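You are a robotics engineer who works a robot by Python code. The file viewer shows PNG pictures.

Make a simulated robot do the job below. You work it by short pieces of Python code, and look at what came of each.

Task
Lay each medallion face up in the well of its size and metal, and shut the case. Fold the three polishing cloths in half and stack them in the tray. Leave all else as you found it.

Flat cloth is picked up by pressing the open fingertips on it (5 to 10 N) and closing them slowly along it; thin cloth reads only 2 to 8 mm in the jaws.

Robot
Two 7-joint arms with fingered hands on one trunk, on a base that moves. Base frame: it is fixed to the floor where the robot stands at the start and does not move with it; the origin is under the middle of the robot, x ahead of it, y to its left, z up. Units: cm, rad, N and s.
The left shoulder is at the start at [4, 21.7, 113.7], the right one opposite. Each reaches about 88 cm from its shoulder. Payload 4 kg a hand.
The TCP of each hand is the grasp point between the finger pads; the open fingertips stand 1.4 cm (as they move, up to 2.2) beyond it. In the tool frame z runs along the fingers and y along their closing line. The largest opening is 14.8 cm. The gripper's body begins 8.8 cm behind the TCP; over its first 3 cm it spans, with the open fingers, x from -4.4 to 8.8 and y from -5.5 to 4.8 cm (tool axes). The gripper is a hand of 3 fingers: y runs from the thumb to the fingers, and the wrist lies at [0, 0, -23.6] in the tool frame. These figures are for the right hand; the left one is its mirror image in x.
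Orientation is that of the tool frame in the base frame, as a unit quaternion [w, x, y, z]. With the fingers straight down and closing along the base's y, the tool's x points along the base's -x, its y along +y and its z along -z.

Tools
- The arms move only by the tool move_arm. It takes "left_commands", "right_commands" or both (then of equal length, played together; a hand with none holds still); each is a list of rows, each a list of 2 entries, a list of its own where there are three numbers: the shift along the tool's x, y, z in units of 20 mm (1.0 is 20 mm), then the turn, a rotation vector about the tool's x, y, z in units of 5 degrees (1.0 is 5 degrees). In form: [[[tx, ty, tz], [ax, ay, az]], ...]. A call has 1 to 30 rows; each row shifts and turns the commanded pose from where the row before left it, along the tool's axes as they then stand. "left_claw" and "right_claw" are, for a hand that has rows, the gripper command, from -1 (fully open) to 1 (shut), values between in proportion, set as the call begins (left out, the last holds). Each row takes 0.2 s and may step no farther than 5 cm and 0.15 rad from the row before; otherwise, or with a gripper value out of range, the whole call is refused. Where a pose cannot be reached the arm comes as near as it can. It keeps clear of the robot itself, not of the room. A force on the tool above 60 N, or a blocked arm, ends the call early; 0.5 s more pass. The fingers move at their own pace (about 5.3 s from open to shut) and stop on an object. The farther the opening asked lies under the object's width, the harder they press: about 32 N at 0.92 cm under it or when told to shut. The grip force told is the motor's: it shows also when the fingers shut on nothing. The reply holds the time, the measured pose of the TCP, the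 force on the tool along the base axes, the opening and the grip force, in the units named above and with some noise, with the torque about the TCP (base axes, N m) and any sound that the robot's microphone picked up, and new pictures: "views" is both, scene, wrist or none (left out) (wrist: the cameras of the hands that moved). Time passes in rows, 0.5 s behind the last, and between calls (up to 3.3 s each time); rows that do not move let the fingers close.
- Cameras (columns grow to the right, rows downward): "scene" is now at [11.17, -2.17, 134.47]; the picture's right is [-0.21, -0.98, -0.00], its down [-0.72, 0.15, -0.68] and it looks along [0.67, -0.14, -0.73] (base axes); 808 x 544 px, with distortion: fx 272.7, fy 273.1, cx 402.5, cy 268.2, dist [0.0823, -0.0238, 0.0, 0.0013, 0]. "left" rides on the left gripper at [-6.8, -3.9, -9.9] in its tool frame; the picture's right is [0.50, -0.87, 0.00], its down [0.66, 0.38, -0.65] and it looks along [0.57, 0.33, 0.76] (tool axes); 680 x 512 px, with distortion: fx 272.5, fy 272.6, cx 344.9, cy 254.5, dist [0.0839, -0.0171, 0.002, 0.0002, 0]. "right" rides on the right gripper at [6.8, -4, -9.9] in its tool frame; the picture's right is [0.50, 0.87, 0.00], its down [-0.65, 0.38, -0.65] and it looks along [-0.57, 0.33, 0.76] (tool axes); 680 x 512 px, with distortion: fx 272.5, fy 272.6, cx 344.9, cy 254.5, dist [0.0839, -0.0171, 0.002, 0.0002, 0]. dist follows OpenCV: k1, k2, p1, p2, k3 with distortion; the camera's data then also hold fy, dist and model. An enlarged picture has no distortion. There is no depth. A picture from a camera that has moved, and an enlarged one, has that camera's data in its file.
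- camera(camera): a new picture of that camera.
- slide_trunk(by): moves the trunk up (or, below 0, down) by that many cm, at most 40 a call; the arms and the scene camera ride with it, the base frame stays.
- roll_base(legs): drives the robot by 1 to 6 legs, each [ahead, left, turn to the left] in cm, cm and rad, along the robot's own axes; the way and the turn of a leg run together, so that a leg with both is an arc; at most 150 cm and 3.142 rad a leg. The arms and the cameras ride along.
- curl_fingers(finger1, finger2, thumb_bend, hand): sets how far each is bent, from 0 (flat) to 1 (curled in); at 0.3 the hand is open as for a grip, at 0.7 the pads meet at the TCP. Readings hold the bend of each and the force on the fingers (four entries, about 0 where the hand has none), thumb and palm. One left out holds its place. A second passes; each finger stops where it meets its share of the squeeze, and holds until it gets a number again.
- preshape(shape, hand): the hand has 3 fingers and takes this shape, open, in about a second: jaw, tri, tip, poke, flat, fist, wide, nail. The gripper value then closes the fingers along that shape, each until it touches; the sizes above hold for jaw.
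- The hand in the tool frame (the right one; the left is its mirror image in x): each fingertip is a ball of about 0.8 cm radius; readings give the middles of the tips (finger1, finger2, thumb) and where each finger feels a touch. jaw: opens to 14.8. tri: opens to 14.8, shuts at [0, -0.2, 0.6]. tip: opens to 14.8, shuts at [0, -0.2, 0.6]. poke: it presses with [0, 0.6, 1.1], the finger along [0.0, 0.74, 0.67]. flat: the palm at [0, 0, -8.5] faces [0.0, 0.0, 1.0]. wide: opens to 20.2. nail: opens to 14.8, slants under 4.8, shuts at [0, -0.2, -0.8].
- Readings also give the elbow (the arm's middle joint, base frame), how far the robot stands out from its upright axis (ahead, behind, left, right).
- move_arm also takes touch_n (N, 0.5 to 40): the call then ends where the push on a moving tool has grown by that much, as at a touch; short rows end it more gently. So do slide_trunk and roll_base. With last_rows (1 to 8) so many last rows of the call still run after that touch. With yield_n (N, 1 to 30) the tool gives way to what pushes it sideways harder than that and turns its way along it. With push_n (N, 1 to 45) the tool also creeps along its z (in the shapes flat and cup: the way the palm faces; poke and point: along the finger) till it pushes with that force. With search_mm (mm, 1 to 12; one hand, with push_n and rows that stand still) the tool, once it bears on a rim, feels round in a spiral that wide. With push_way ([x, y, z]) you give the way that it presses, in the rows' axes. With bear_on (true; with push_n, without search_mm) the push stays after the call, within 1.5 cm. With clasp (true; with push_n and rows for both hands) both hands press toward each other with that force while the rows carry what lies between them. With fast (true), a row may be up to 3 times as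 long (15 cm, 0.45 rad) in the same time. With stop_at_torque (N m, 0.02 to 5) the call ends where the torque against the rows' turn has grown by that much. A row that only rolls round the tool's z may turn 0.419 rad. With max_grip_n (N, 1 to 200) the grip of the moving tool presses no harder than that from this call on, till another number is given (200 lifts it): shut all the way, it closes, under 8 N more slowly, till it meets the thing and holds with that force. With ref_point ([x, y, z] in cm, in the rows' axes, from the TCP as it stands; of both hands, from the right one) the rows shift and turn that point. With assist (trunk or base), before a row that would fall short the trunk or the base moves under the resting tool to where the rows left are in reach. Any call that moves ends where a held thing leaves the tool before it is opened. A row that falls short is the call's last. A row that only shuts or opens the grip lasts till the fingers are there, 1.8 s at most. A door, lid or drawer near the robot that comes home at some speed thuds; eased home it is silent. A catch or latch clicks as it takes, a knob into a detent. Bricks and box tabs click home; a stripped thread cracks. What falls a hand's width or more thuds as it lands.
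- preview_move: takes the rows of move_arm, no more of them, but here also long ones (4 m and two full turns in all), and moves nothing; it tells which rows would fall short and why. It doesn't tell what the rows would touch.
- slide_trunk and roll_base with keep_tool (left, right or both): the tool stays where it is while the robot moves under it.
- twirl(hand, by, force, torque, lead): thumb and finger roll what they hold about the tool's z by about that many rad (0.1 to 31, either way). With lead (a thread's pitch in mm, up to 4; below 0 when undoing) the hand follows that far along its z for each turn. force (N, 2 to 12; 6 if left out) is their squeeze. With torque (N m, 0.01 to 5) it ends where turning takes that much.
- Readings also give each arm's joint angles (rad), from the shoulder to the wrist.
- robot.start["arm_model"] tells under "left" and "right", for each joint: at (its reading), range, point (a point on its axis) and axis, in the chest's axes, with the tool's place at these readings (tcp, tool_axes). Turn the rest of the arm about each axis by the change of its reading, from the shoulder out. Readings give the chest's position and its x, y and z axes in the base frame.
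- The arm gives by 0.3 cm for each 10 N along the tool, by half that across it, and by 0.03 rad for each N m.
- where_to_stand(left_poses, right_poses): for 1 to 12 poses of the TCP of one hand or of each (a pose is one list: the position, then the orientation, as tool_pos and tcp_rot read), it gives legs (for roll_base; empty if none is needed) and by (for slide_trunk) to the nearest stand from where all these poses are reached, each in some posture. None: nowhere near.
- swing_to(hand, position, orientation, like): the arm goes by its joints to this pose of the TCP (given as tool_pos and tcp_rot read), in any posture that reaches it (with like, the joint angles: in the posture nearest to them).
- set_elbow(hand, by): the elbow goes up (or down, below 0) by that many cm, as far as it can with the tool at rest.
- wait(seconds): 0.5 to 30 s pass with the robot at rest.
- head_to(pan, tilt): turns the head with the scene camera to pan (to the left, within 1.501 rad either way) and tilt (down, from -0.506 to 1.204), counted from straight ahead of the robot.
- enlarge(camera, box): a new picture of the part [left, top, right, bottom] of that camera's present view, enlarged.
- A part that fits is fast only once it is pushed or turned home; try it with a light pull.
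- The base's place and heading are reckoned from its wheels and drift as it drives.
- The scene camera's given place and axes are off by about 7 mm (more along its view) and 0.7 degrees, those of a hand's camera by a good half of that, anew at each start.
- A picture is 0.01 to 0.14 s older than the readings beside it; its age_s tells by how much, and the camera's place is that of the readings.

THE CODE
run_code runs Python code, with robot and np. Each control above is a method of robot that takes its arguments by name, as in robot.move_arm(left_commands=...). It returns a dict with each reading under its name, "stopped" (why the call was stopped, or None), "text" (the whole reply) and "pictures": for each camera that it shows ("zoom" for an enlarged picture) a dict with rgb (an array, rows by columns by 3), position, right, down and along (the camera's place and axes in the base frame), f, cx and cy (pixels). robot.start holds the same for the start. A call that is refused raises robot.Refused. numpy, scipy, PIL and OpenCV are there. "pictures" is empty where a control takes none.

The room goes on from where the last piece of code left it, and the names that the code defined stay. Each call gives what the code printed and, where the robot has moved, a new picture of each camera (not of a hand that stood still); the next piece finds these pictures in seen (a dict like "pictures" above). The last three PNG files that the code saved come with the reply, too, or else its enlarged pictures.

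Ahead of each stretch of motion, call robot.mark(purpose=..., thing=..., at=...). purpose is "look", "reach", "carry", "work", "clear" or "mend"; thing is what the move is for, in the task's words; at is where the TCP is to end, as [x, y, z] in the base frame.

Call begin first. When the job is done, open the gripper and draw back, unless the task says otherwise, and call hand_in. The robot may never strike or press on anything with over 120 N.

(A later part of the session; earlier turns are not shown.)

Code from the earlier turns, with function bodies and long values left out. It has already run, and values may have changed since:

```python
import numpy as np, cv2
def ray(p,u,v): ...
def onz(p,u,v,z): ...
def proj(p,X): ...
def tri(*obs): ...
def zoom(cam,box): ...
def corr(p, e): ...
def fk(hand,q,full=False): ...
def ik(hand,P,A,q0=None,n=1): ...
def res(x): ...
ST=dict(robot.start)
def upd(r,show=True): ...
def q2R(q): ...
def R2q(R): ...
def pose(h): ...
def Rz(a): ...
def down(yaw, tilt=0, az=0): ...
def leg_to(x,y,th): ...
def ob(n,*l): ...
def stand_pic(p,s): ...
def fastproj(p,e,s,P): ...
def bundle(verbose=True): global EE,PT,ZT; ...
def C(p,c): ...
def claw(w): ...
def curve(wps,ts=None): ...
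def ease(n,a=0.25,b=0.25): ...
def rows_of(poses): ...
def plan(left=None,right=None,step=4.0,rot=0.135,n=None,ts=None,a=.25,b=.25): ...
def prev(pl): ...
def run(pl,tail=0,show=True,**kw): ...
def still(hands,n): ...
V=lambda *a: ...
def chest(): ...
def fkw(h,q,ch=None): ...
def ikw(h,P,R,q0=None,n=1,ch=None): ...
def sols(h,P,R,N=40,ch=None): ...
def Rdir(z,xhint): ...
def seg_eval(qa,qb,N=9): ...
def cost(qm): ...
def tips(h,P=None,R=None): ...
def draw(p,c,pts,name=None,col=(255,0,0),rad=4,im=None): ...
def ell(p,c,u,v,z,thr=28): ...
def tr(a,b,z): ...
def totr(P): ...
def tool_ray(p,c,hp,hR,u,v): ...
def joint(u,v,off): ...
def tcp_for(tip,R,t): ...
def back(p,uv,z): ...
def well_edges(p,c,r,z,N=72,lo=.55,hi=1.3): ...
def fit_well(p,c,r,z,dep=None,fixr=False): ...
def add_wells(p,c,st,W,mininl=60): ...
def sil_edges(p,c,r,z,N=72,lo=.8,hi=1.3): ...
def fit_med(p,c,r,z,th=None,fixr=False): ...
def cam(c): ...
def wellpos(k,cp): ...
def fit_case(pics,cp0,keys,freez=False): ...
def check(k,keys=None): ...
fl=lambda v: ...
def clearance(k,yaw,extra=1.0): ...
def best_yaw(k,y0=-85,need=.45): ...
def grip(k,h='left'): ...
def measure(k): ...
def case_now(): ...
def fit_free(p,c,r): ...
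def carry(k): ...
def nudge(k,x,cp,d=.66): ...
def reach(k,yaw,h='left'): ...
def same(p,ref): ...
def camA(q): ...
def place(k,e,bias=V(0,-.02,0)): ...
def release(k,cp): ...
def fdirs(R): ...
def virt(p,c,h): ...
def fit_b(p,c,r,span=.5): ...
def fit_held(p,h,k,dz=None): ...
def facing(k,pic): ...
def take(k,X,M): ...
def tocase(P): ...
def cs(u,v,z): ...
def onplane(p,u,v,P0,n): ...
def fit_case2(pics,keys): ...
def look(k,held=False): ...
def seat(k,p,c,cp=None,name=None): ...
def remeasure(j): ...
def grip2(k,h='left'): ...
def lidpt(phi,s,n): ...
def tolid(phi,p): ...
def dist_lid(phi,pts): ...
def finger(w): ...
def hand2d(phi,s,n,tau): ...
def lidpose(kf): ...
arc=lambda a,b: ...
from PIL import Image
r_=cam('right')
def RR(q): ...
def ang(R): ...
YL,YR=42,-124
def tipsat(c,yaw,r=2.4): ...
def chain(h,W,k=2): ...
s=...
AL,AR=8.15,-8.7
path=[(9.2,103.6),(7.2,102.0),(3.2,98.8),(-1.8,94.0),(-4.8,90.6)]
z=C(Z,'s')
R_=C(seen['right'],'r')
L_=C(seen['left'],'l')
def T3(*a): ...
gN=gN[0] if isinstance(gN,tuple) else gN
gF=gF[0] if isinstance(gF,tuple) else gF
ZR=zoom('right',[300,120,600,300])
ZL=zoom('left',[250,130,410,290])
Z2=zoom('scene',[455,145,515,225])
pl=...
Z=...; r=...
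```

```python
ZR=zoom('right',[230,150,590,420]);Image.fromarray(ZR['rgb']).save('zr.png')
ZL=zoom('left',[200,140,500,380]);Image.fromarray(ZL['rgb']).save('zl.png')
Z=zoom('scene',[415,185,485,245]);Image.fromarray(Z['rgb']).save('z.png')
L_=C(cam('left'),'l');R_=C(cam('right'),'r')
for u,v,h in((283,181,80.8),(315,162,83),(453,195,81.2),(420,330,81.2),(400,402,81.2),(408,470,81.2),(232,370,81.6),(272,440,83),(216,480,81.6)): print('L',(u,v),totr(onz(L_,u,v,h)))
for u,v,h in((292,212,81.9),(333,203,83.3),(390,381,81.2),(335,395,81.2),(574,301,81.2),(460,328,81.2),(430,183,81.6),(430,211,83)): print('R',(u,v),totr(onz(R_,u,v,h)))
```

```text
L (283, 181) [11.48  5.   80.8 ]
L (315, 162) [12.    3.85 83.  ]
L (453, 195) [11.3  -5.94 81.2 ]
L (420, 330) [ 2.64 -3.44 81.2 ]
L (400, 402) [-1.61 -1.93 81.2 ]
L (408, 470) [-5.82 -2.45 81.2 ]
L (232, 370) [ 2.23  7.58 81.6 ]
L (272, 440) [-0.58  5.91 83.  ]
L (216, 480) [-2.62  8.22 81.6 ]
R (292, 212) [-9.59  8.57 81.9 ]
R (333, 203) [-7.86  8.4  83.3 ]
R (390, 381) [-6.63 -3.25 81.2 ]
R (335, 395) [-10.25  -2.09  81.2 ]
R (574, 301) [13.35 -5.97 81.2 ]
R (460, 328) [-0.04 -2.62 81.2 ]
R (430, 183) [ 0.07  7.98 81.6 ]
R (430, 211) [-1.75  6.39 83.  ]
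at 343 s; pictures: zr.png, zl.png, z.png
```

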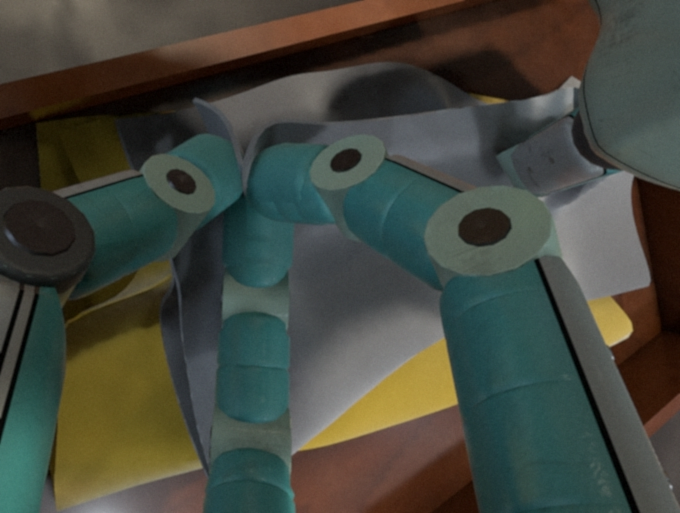

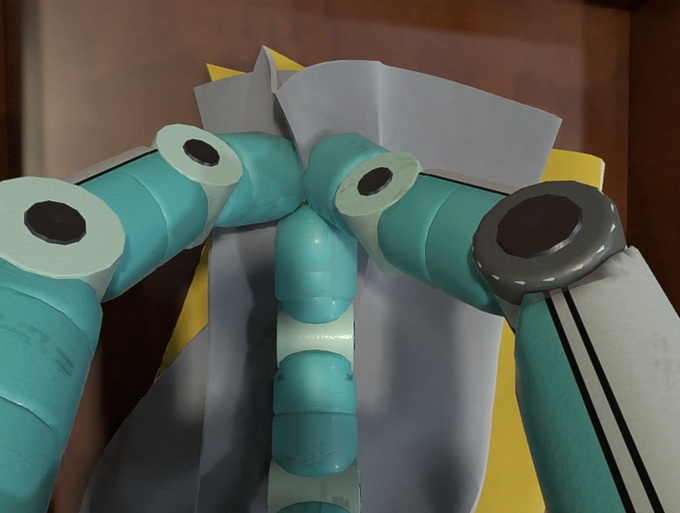

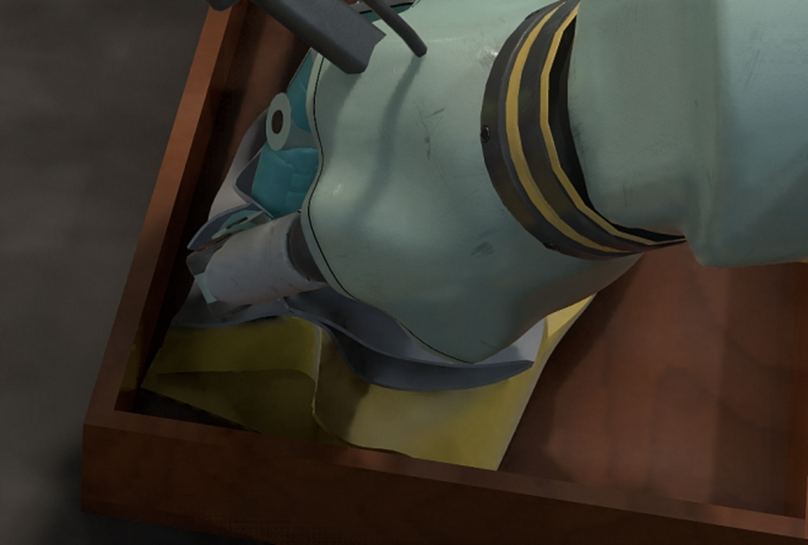

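```python
robot.mark(purpose='clear',thing='grey polishing cloth',at=fl(tr(6,2,92)))
pL,RL=pose('left');pR,RR_=pose('right')
pl=plan(left=[(tr(8.6,3.4,85.0),RL),(tr(8.2,3.4,87),RL),(tr(5.5,2,92),down(YL+6,40,158))],right=[(tr(-8.4,6.1,85.2),RR_),(tr(-8.8,5.8,87.2),RR_),(tr(-11.5,1.5,92),down(YR,40,226))],n=14,ts=[0,6.5,9.5,14],a=.02,b=.1)
r=prev(pl)
if 'every row' in r['text']:
    r=run(pl,left_claw=claw(3.4),right_claw=claw(3.4))
    Z=zoom('scene',[405,150,525,260]);Image.fromarray(Z['rgb']).save('z.png')
```

```text
14 rows: every row is in reach
left fingertips at the last pose, as now bent (base frame): [[97.2, -12.6, 91.2], [96.1, -13.9, 91.3], [97.4, -13.9, 91.9]]
right fingertips at the last pose, as now bent (base frame): [[80.8, -15.2, 92.2], [80.6, -16.0, 91.3], [79.7, -14.8, 91.4]]
t=347.7 stop=None
 left p=[ 96.75 -13.47  91.99] F=[ 1.2  1.3 -0.6] w=3.46 g=0.1 ff=[0.1, 0.0, 0.0, 0.0, 0.0, 0.0]
 right p=[ 79.9  -15.48  91.94] F=[ 0.4 -0.5 -1.4] w=3.46 g=0.1 ff=[0.0, 0.1, 0.0, 0.0, 0.1, 0.0]
at 348 s; pictures: scene, right, left, z.png
```

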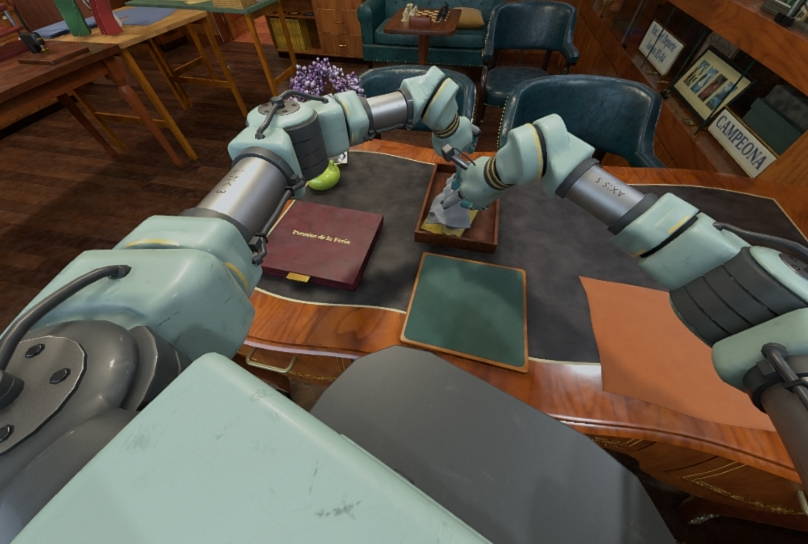

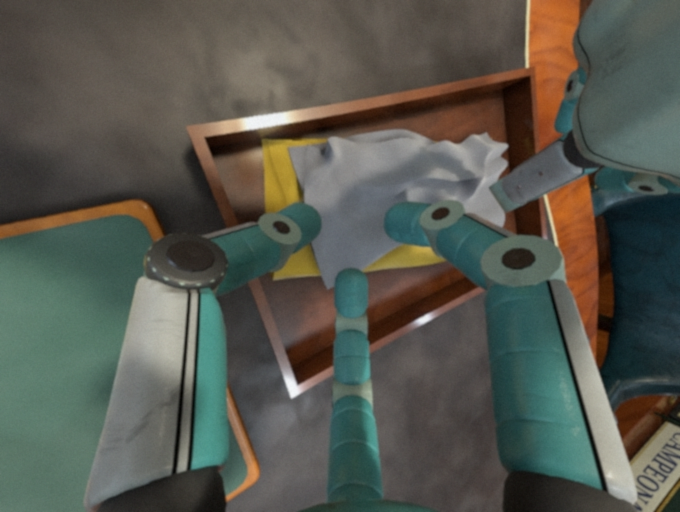

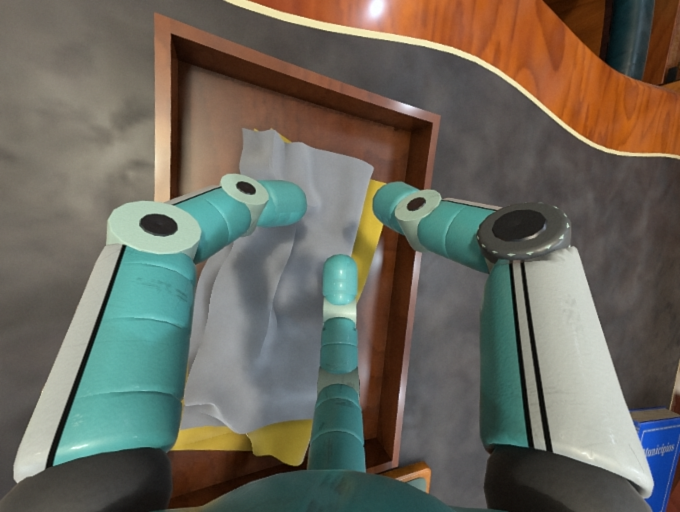

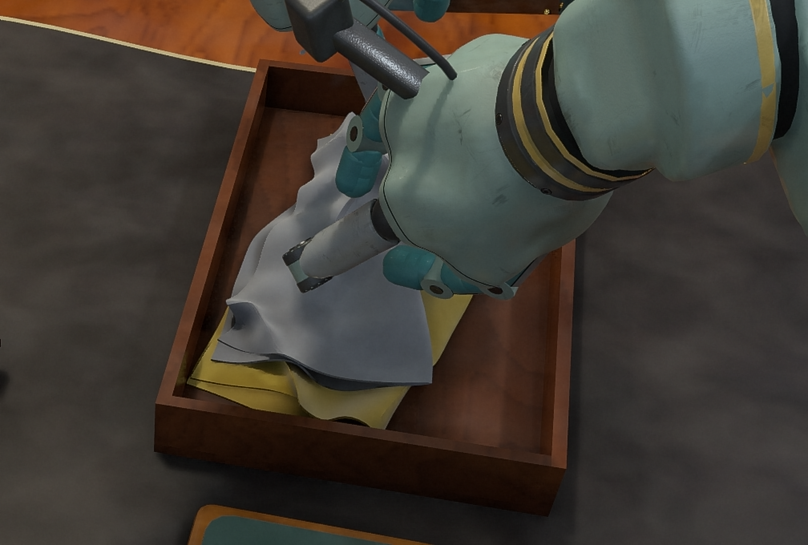

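```python
S_=C(s,'s') if isinstance(s,dict) else None
rr=C(r_,'r')
Image.fromarray(cv2.resize(r_['rgb'][40:420,230:650],None,fx=2,fy=2,interpolation=cv2.INTER_CUBIC)).save('r.png')
for n,(u,v) in dict(NL=(337,66),N1=(326,125),N2=(312,175),N3=(299,215),NR=(291,290),R1=(325,293),R2=(400,308),FR=(462,319),F1=(500,273),F2=(560,215),FL=(622,148),L1=(550,141),L2=(470,115),L3=(390,93)).items():
    print(n,onz(rr,u,v,80.15))
for n,(u,v) in dict(bookNL=(303,305),bookFL=(425,330),bookFR=(372,400),bookNR=(273,382)).items(): print(n,onz(rr,u,v,80),onz(rr,u,v,83))
for n,(u,v) in dict(gold0=(412,0),gold1=(396,93),gold2=(320,302)).items(): print(n,onz(rr,u,v,80))
```

```text
NL [ 50.84 -48.43  80.15]
N1 [ 51.26 -52.45  80.15]
N2 [ 51.32 -57.06  80.15]
N3 [ 51.23 -61.8   80.15]
NR [ 53.09 -73.64  80.15]
R1 [ 57.52 -72.69  80.15]
R2 [ 68.5  -72.05  80.15]
FR [ 78.04 -71.1   80.15]
F1 [ 76.65 -61.54  80.15]
F2 [ 76.38 -52.74  80.15]
FL [ 75.54 -46.    80.15]
L1 [ 69.54 -47.4   80.15]
L2 [ 61.99 -47.85  80.15]
L3 [ 55.23 -48.6   80.15]
bookNL [ 55.41 -76.34  80.  ] [ 54.79 -72.57  83.  ]
bookFL [ 74.68 -75.65  80.  ] [ 71.71 -71.97  83.  ]
bookFR [  77.28 -101.87   80.  ] [ 74. -95.  83.]
bookNR [  55.92 -100.76   80.  ] [ 55.23 -94.02  83.  ]
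gold0 [ 54.28 -43.64  80.  ]
gold1 [ 55.7  -48.47  80.  ]
gold2 [ 57.48 -74.9   80.  ]
at 348 s; pictures: r.png
```

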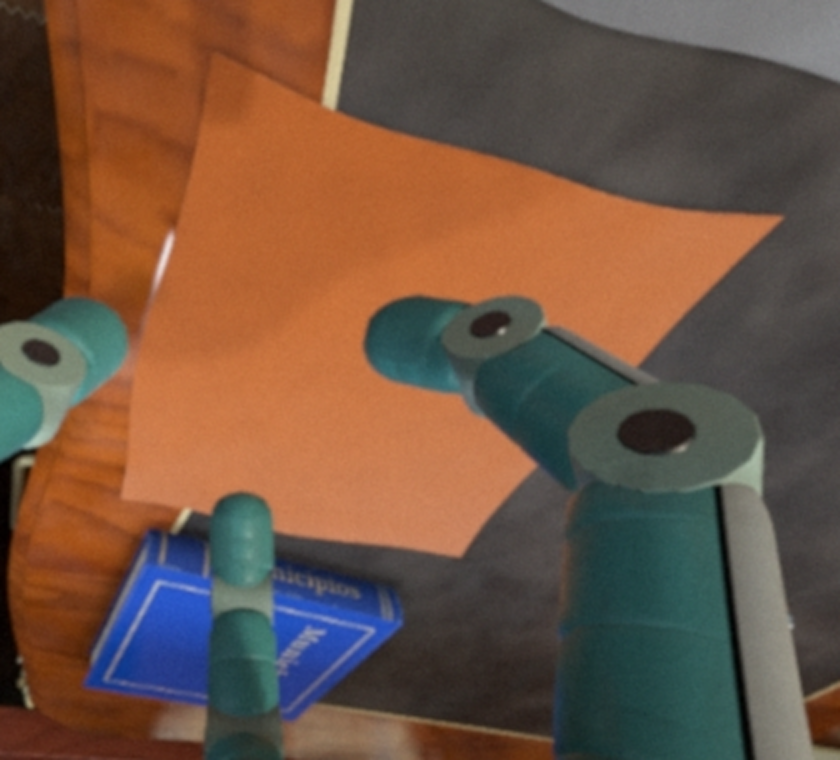

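```python
SL=V(54.25,-51.45,81.5);SR=V(55.35,-69.95,81.5)
YLp,YRp=132,-154
draw(r_,'r',np.r_[tipsat(SL,YLp),tipsat(SR,YRp)]*[1,1,0]+[0,0,80.15],'r.png',rad=4)
def pair(M,phi,d,tl,azl,tr_,azr):
    u=V(np.cos(np.radians(phi)),np.sin(np.radians(phi)),0);k=phi-95
    return (V(*M)+d*u,down(YLp+k,tl,azl)),(V(*M)-d*u,down(YRp+k,tr_,azr))
CW=[pair((56.5,-59.8,92),93,8.95,6,130,4,250),pair((61,-53,104),77,8.9,17,140,12,230),pair((72,-33,108.5),38,8.9,31,150,27,222),pair(tuple(tr(0.3,8.5,107.5)),5,8.9,46,152,44,222)]
Lw=[(V(76,-31,94),down(90,18,150)),(V(56,-49.5,88),down(128,2,150)),(SL,down(YLp))]+[w[0] for w in CW]+[(tr(9.2,2,99),down(42,48,152)),(tr(9.2,-4.5,92),down(42,50,152)),(tr(9.2,3.5,85.5),down(42,45,158))]
Rw=[(V(64,-46,94),down(-140,18,220)),(V(56.5,-67.5,88),down(-152,2,220)),(SR,down(YRp))]+[w[1] for w in CW]+[(tr(-8.6,2,99),down(-244,44,222)),(tr(-8.6,-4.5,92),down(-244,44,222)),(tr(-8.4,6.3,85.7),down(-244,46,230))]
r=prev({'left_commands':chain('left',Lw,3),'right_commands':chain('right',Rw,3)})
for h,W,S in(('left',Lw,V(23.6,-2.8,113.7)),('right',Rw,V(15.8,-45.4,113.7))):
    print(h,[round(float(np.linalg.norm(p-23.6*R[:,2]-S)),1) for p,R in W])
```

```text
30 rows: every row is in reach
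left fingertips at the last pose, as now bent (base frame): [[101.6, -9.3, 84.9], [98.9, -12.5, 83.6], [101.9, -13.3, 86.7]]
right fingertips at the last pose, as now bent (base frame): [[83.1, -12.0, 83.8], [80.8, -8.5, 85.0], [84.7, -9.4, 86.9]]
left [52.3, 56.1, 58.1, 55.6, 52.0, 50.9, 62.3, 61.4, 62.4, 62.4]
right [43.0, 46.1, 47.3, 47.7, 46.7, 44.2, 61.2, 58.3, 57.1, 61.2]
at 348 s; pictures: scene, r.png
```

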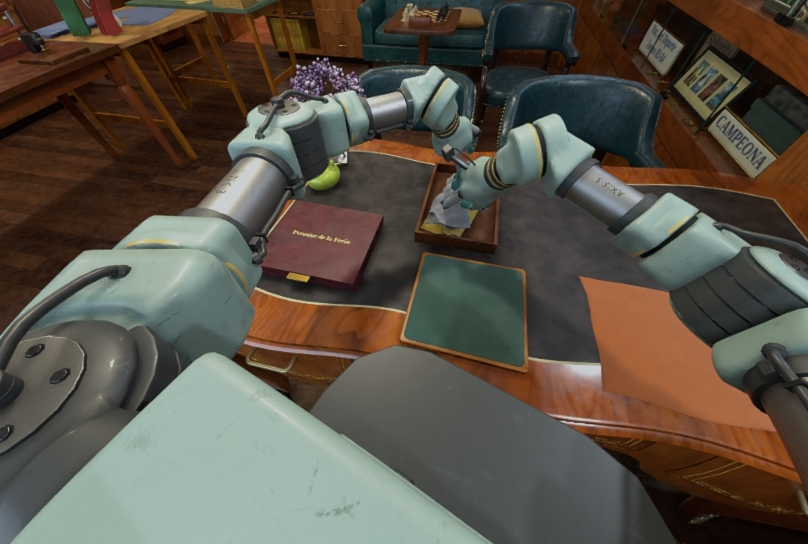

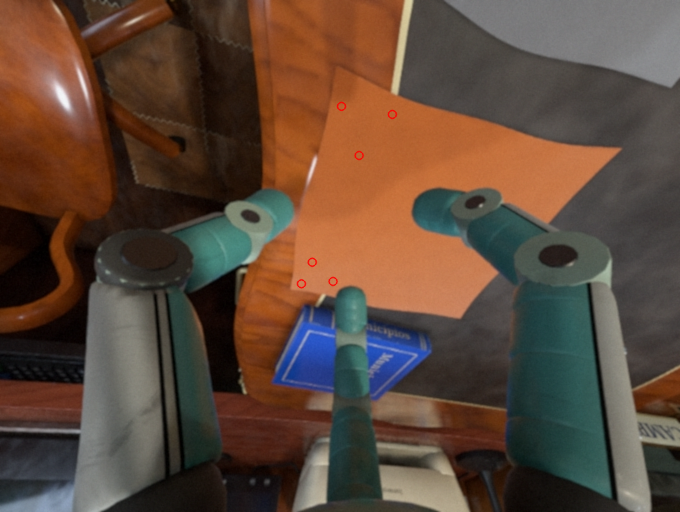

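```python
robot.mark(purpose='reach',thing='salmon polishing cloth',at=fl(SL+V(0,0,2.2)))
pl=plan(left=[Lw[0],Lw[1],(SL+V(0,0,2.2),down(YLp))],right=[Rw[0],Rw[1],(SR+V(0,0,2.2),down(YRp))],step=4.2,ts=[0,28,56,63],a=.2,b=.25)
r=prev(pl)
if 'every row' in r['text']:
    r=run(pl)
    print(tips('left'),tips('right'),ST['right_elbow'],ST['left_elbow'],ST['left_joint angles'],ST['right_joint angles'])
    a=cam('left');b=cam('right')
    for p,c,h,n in((a,'l','left','l.png'),(b,'r','right','r.png')):
        t=tips(h);t[:,2]=80.15;draw(p,c,t,n)
    Z=zoom('scene',[405,155,515,260]);Image.fromarray(Z['rgb']).save('z.png')
```

```text
24 rows: every row is in reach
left fingertips at the last pose, as now bent (base frame): [[51.8, -50.6, 83.0], [54.8, -53.8, 83.0], [56.1, -49.7, 83.0]]
right fingertips at the last pose, as now bent (base frame): [[57.8, -70.1, 83.2], [53.8, -72.0, 83.2], [54.1, -67.6, 83.2]]
t=354.2 stop=None
 left p=[ 54.29 -51.33  83.6 ] F=[ 0.   1.3 -1.3] w=3.46 g=0.0 ff=[0.0, 0.0, 0.1, 0.0, 0.0, 0.1]
 right p=[ 55.2  -69.82  83.75] F=[ 0.  -0.2  0.7] w=3.46 g=0.1 ff=[0.0, 0.1, 0.0, 0.0, 0.1, 0.1] 
[[ 51.89 -50.61  83.  ]
 [ 54.83 -53.77  83.  ]
 [ 56.17 -49.66  83.01]] [[ 57.73 -69.96  83.18]
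 [ 53.91 -71.99  83.22]
 [ 54.12 -67.6   83.13]] [29.2, -80.0, 110.7] [54.1, -23.0, 107.2] [1.393, -0.312, -1.543, 1.197, -2.388, 1.927, 1.789] [1.447, 1.105, -1.59, 1.777, -2.199, 1.752, -2.063]
at 354 s; pictures: scene, right, left, l.png, r.png, z.png
```

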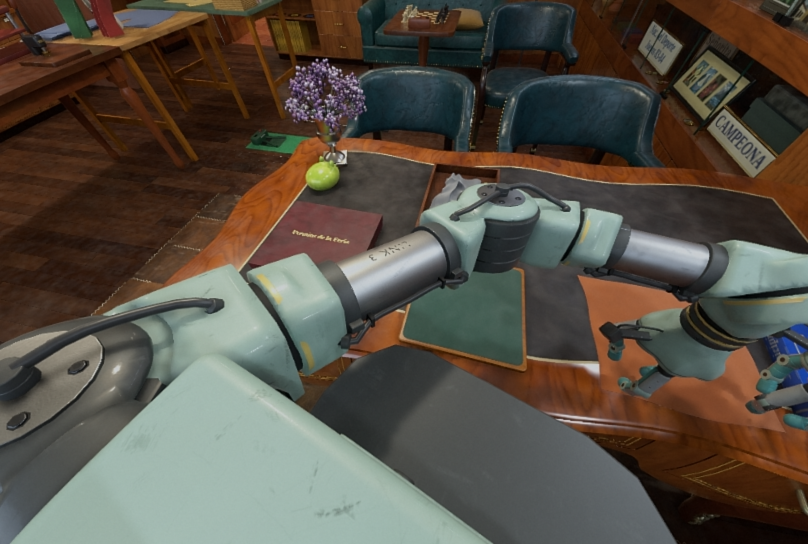

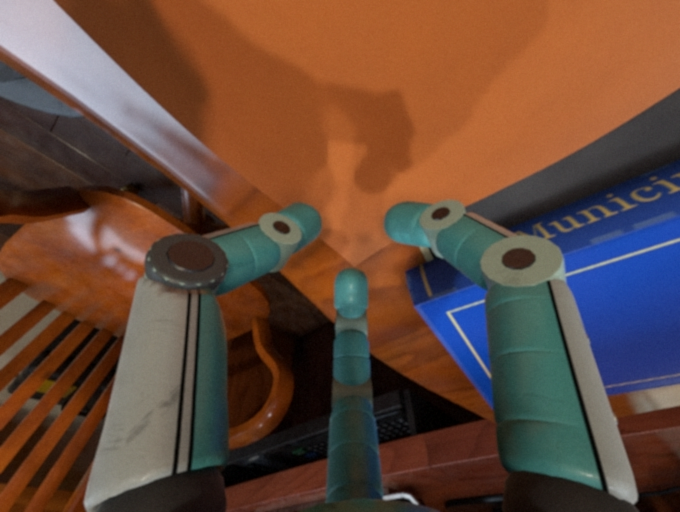

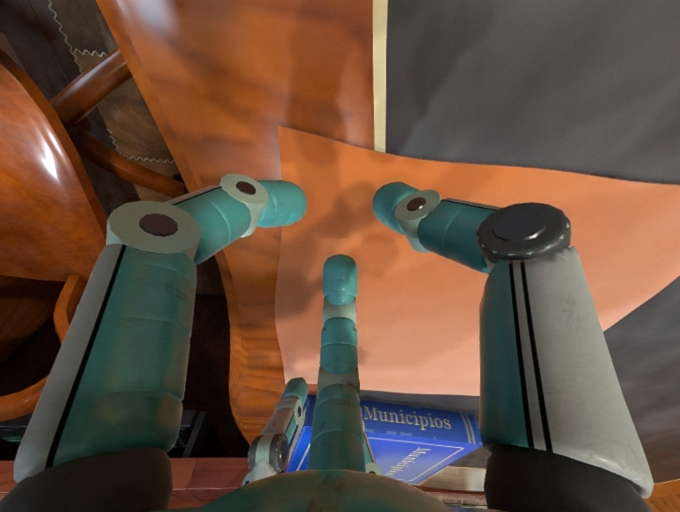

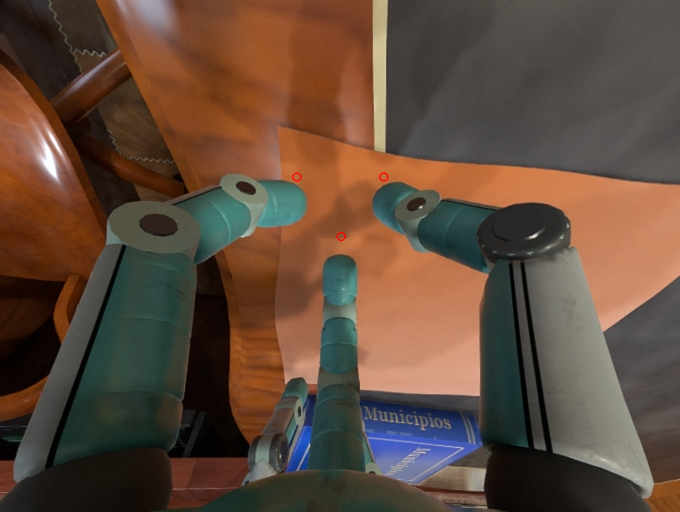

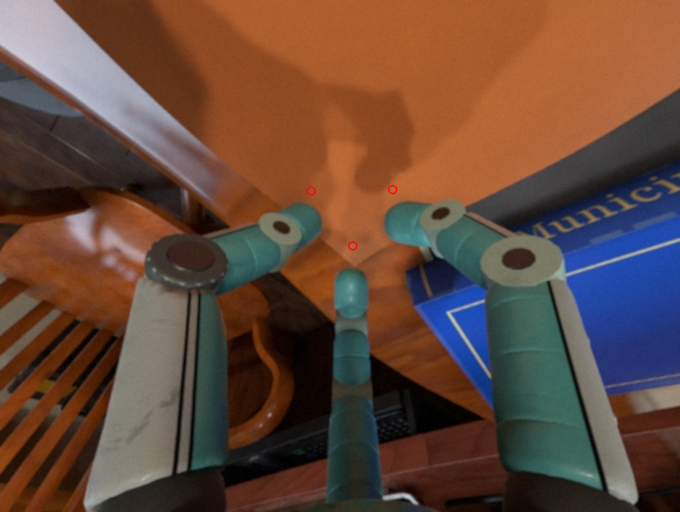

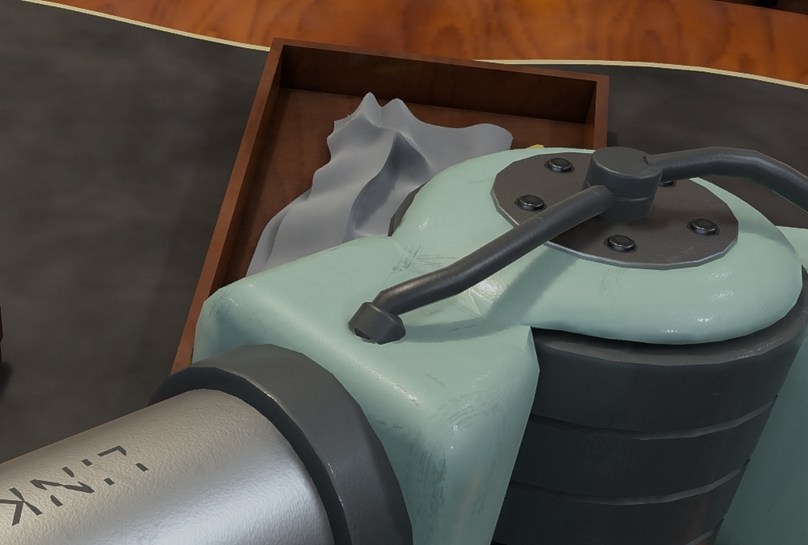

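```python
SL=V(54.35,-51.4,81.5);SR=V(55.55,-69.7,81.5)
robot.mark(purpose='reach',thing='salmon polishing cloth',at=fl(SL))
pl=plan(left=[(SL+V(0,0,1.2),down(YLp))],right=[(SR+V(0,0,1.2),down(YRp))],n=2)
r=run(pl,tail=7,push_n=6.5)
robot.mark(purpose='work',thing='salmon polishing cloth',at=fl(SL))
if ST['right_contact_force'][2]>4 and ST['left_contact_force'][2]>3:
    r=run(still(['left','right'],9),push_n=6.5,left_claw=1,right_claw=1,max_grip_n=15)
    print(ST['left_bend'],ST['right_bend'],ST['left_fingertips'],ST['right_fingertips'])
```

```text
t=356.4 stop=None
 left p=[ 54.26 -51.48  81.58] F=[-0.8  0.7  7. ] w=3.46 g=0.0 ff=[0.1, 0.1, 0.1, 0.0, 0.1, 0.0]
 right p=[ 55.61 -69.72  81.42] F=[-1.4 -0.4  7.8] w=3.49 g=0.0 ff=[0.0, 0.0, 0.0, 0.0, 0.1, 0.1] 
t=360.2 stop=None
 left p=[ 54.33 -51.56  81.59] F=[-0.2 -1.3  6.1] w=0.45 g=14.7 ff=[0.0, 0.0, 0.0, 0.1, 0.0, 0.0]
 right p=[ 55.64 -69.56  81.29] F=[-0.1  2.3  6.5] w=1.38 g=15.8 ff=[0.0, 0.1, 0.0, 0.0, 0.1, 0.0] 
[0.69, 0.69, 0.7] [0.71, 0.71, 0.64] [[-0.69, 0.78, 0.51], [1.01, 0.7, 0.3], [0.0, -0.71, 0.55]] [[0.72, -0.11, 0.5], [-0.69, -0.12, 0.37], [0.03, -1.66, 0.39]]
at 360 s; pictures: scene, right, left
```

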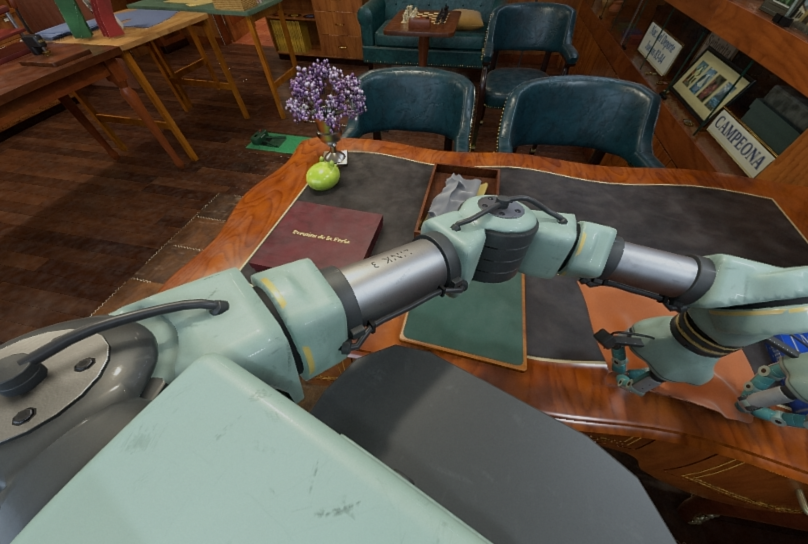

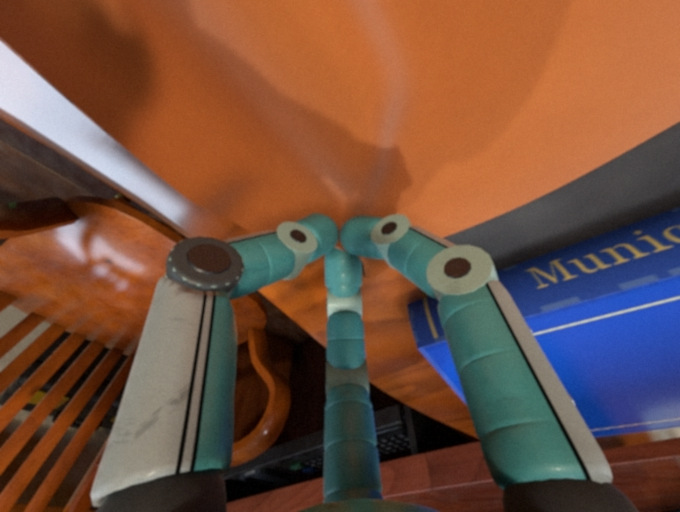

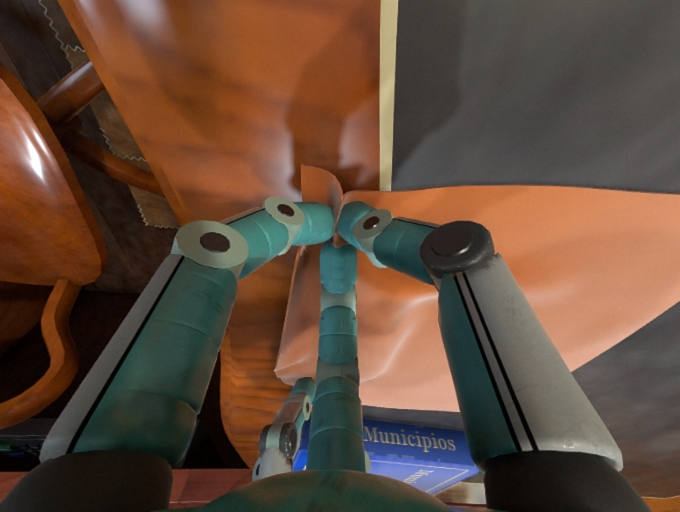

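```python
robot.mark(purpose='carry',thing='salmon polishing cloth',at=[55.0,-51.8,85.5])
pl=plan(left=[(V(54.4,-51.8,82.6),down(YLp)),(V(55.0,-51.8,85.5),down(YLp,2,130))],right=[(V(55.6,-69.0,82.5),down(YRp)),(V(56.1,-68.8,85.5),down(YRp,1,250))],n=5,ts=[0,.35,1],a=.3,b=.15)
r=run(pl)
print(ST['left_bend'],ST['right_bend'],ST['left_fingertips'],ST['right_fingertips'])
ZR=zoom('right',[230,130,470,310]);Image.fromarray(ZR['rgb']).save('zr.png')
Z=zoom('scene',[570,270,808,450]);Image.fromarray(Z['rgb']).save('z.png')
```

```text
t=361.8 stop=None
 left p=[ 54.97 -51.67  85.18] F=[ 0.   0.2 -0.4] w=0.42 g=15.0 ff=[0.0, 0.0, 0.1, 0.0, 0.0, 0.0]
 right p=[ 56.04 -68.9   85.16] F=[-0.1  0.9  0.2] w=1.34 g=15.2 ff=[0.0, 0.0, 0.0, 0.1, 0.0, 0.0] 
[0.69, 0.69, 0.7] [0.71, 0.71, 0.64] [[-0.69, 0.78, 0.51], [1.02, 0.56, 0.3], [0.0, -0.71, 0.55]] [[0.53, -0.13, 0.52], [-0.69, -0.12, 0.37], [0.03, -1.66, 0.39]]
at 362 s; pictures: scene, right, left, zr.png, z.png
```

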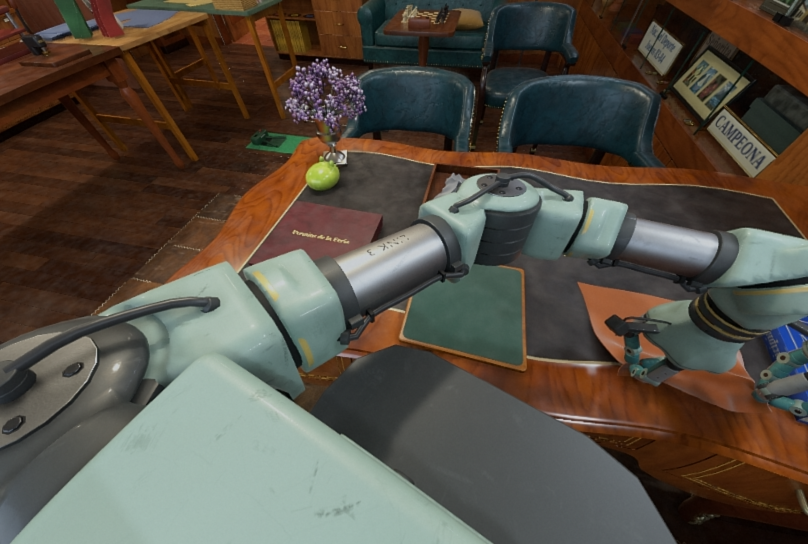

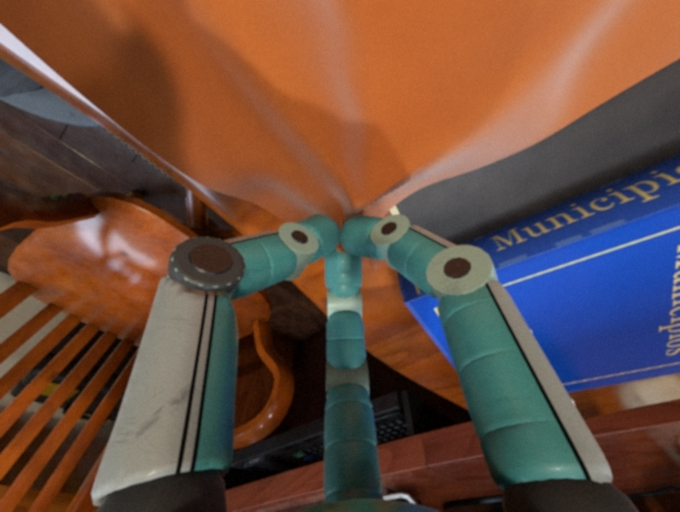

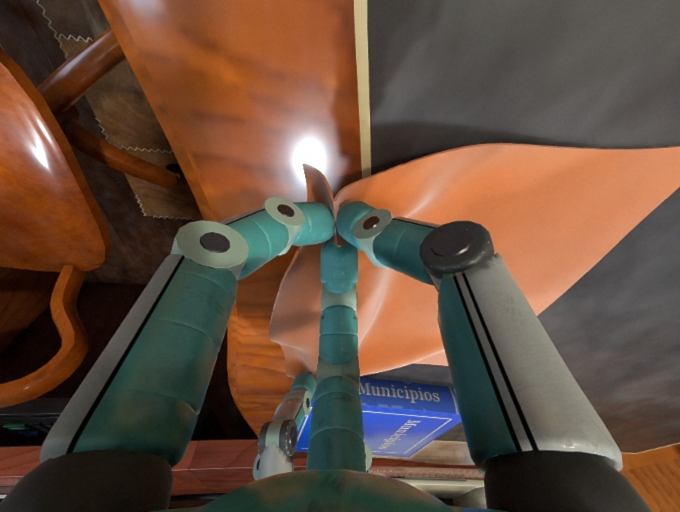

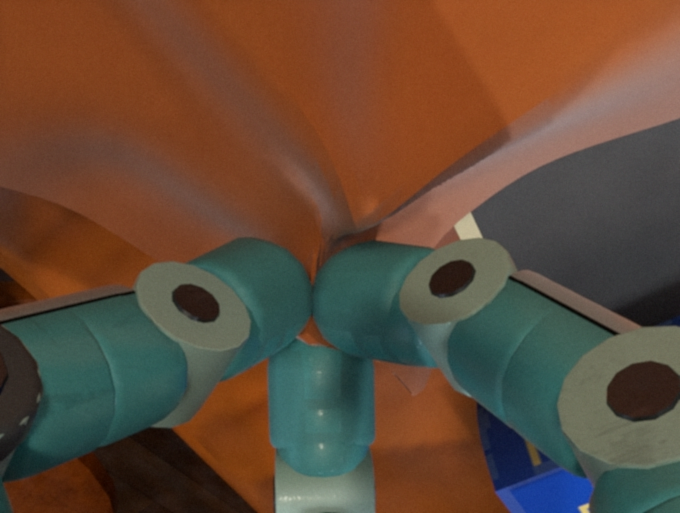

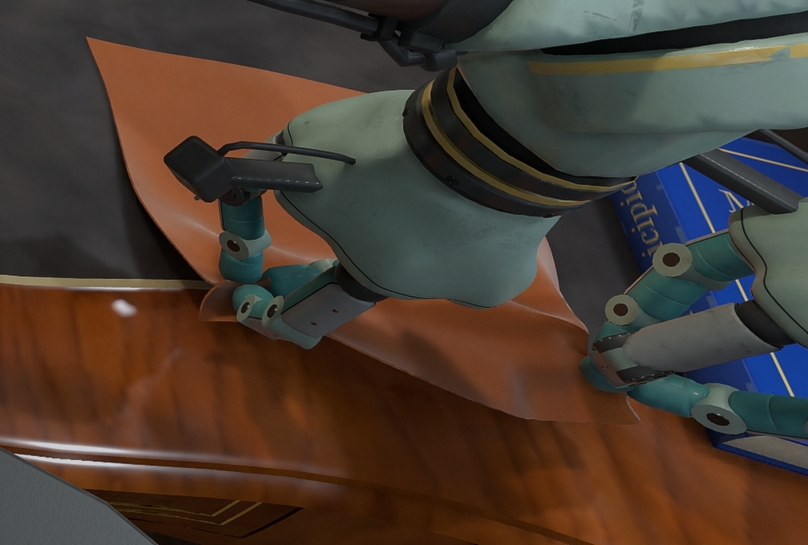

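```python
CW=[pair((57.5,-59.3,93),92,8.6,6,130,4,250),pair((61.5,-53,104),77,8.6,17,140,12,230),pair((72,-33,109),38,8.6,31,150,27,222),pair(tuple(tr(0.3,8.0,108)),5,8.6,46,152,44,222)]
robot.mark(purpose='carry',thing='salmon polishing cloth',at=fl(CW[-1][0][0]))
pl=plan(left=[w[0] for w in CW],right=[w[1] for w in CW],step=3.6,ts=[0,10,25,50,80],a=.15,b=.4)
r=prev(pl)
if 'every row' in r['text']:
    n=len(pl['left_commands']);print(n)
    if n>30: pl=plan(left=[w[0] for w in CW],right=[w[1] for w in CW],n=30,ts=[0,10,25,50,80],a=.15,b=.35)
    print(max(np.linalg.norm(x[0])*2 for o in pl.values() for x in o),max(np.radians(np.linalg.norm(x[1])*5) for o in pl.values() for x in o))
    r=run(pl)
    Z=zoom('scene',[400,130,530,260]);Image.fromarray(Z['rgb']).save('z.png')
```

```text
30 rows: every row is in reach
left fingertips at the last pose, as now bent (base frame): [[100.1, -6.3, 107.1], [98.9, -7.4, 107.0], [100.3, -7.6, 107.9]]
right fingertips at the last pose, as now bent (base frame): [[83.1, -8.8, 107.4], [82.4, -7.7, 107.7], [83.8, -7.9, 108.6]]
30
3.59698405890268 0.09824979014385883
t=368.2 stop=None
 left p=[ 99.74  -6.72 107.86] F=[-1.5  0.7  0.5] w=0.42 g=14.5 ff=[0.0, 0.0, 0.0, 0.0, 0.0, 0.0]
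 right p=[ 82.62  -8.23 107.73] F=[ 2.6 -0.7 -1.7] w=1.12 g=15.1 ff=[0.1, 0.0, 0.1, 0.0, 0.0, 0.1]
at 368 s; pictures: scene, right, left, z.png
```

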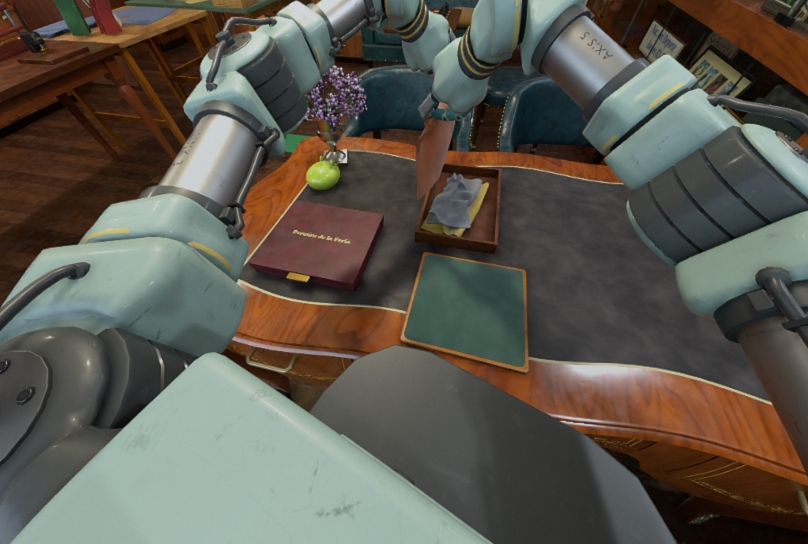

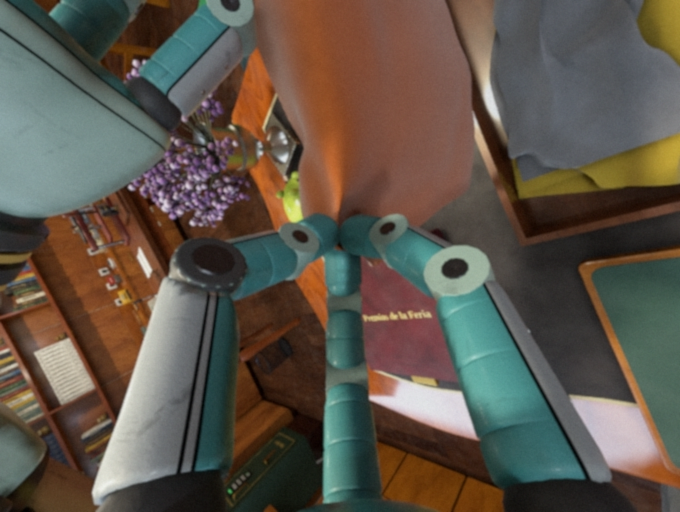

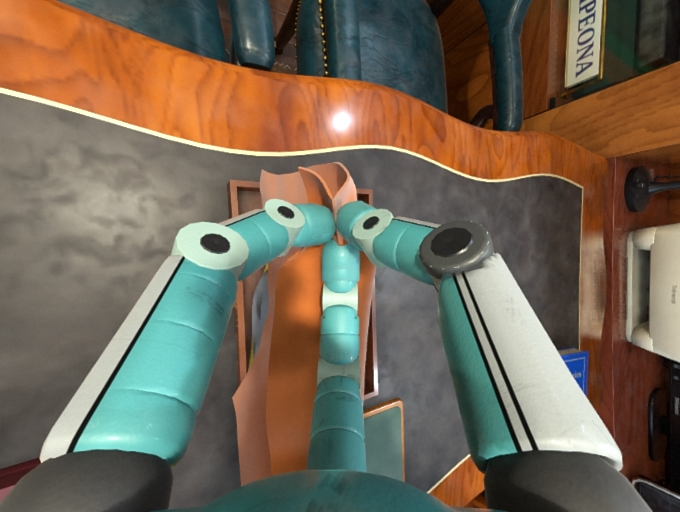

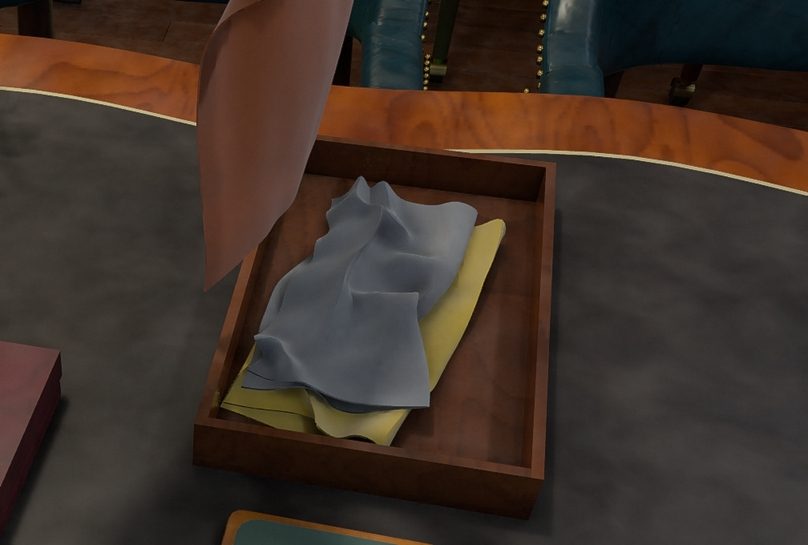

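```python
Z=zoom('scene',[390,100,530,260]);Image.fromarray(Z['rgb']).save('z.png')
a=cam('left');b=cam('right')
Image.fromarray(a['rgb']).save('l.png');Image.fromarray(b['rgb']).save('r.png')
```

```text
at 369 s; pictures: z.png, l.png, r.png
```

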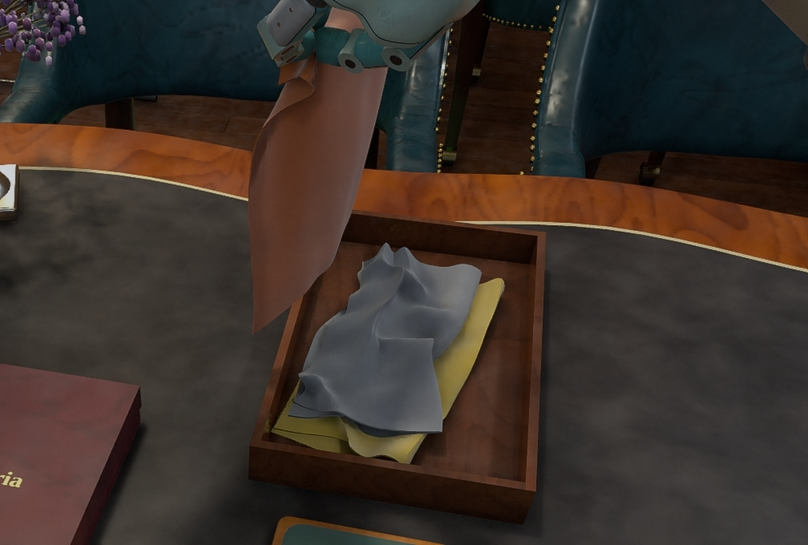

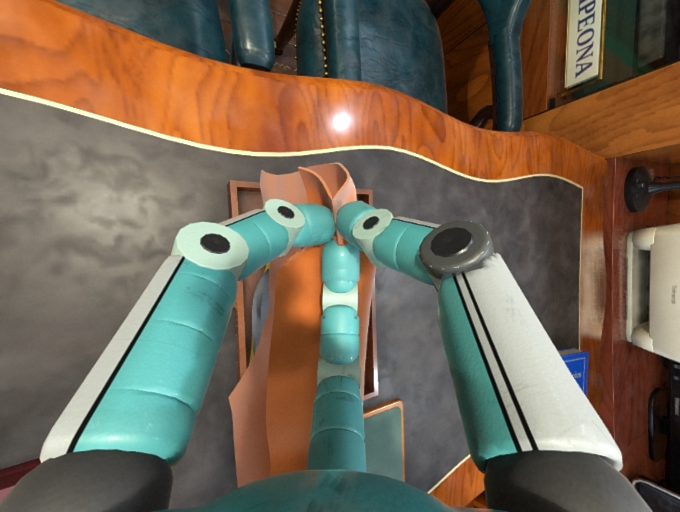

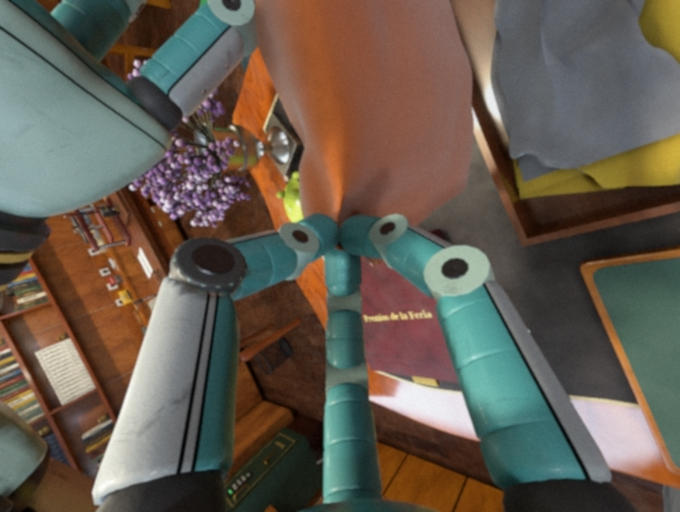

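```python
z=C(Z,'s');L_=C(a,'l');R_=C(b,'r')
o=tri((z,254,335),(L_,229,397),(R_,463,191));print(totr(o[0]),o[1])
print([totr(onz(L_,261,170,h)) for h in(85,86,87,88,89)])
print([totr(onz(z,333,262,h)) for h in(85,86,87,88,89)])
# where the far corner could be in the scene zoom
print(proj(z,np.array([onz(L_,261,170,h) for h in(85,86,87,88,89)])))
print(totr(pose('left')[0]),totr(pose('right')[0]))
for u,v,h in((289,416,81.9),(300,375,83.3),(442,432,81.4),(434,338,82.6),(481,268,81.6),(386,242,83.3),(405,247,83.2),(362,262,81),(380,337,83),(320,330,81.8)): print((u,v),totr(onz(z,u,v,h)))
```

```text
[-7.98 11.47 86.82] [0.12, 0.16, 0.25]
[array([17.07,  6.69, 85.  ]), array([16.83,  6.9 , 86.  ]), array([16.59,  7.11, 87.  ]), array([16.35,  7.32, 88.  ]), array([16.11,  7.53, 89.  ])]
[array([ 5.12,  7.37, 85.  ]), array([ 3.62,  7.22, 86.  ]), array([ 2.13,  7.07, 87.  ]), array([ 0.63,  6.93, 88.  ]), array([-0.87,  6.78, 89.  ])]
[[361.35 187.57]
 [359.88 178.26]
 [358.39 168.76]
 [356.87 159.05]
 [355.31 149.13]]
[  9.03   8.37 107.86] [ -8.16   8.38 107.73]
(289, 416) [-10.72   7.93  81.9 ]
(300, 375) [-7.53  7.75 83.3 ]
(442, 432) [-9.34 -3.53 81.4 ]
(434, 338) [ 0.14 -1.84 82.6 ]
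(481, 268) [12.16 -4.99 81.6 ]
(386, 242) [11.66  3.55 83.3 ]
(405, 247) [11.41  1.85 83.2 ]
(362, 262) [11.68  5.41 81.  ]
(380, 337) [-1.21  2.39 83.  ]
(320, 330) [ 0.17  7.37 81.8 ]
at 369 s; pictures: none, as the robot has not moved
```

```python
YR2=-244
robot.mark(purpose='carry',thing='salmon polishing cloth',at=fl(tr(7.2,6.6,102.2)))
pl=plan(left=[(tr(7.7,7.0,104.8),down(YL,46,152)),(tr(7.2,6.6,102.3),down(YL,46,152))],right=[(tr(-9.4,5.8,106),down(YR2,44,222)),(tr(-9.85,5.1,104.1),down(YR2,44,222))],n=8,ts=[0,.6,1],a=.4,b=.5)
r=prev(pl)
if 'every row' in r['text']:
    r=run(pl,tail=1)
    Z=zoom('scene',[395,120,530,260]);Image.fromarray(Z['rgb']).save('z.png')
```

```text
8 rows: every row is in reach
left fingertips at the last pose, as now bent (base frame): [[98.4, -8.2, 101.5], [97.2, -9.4, 101.5], [98.6, -9.5, 102.3]]
right fingertips at the last pose, as now bent (base frame): [[81.8, -12.3, 103.8], [81.0, -11.2, 104.1], [82.4, -11.4, 104.9]]
t=371.1 stop=None
 left p=[ 97.97  -8.65 102.28] F=[-1.8  0.8  0.9] w=0.42 g=15.1 ff=[0.0, 0.0, 0.0, 0.0, 0.0, 0.0]
 right p=[ 81.21 -11.7  104.12] F=[ 4.1 -0.3 -2. ] w=1.12 g=15.2 ff=[0.0, 0.1, 0.0, 0.1, 0.1, 0.0]
at 371 s; pictures: scene, right, left, z.png
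```

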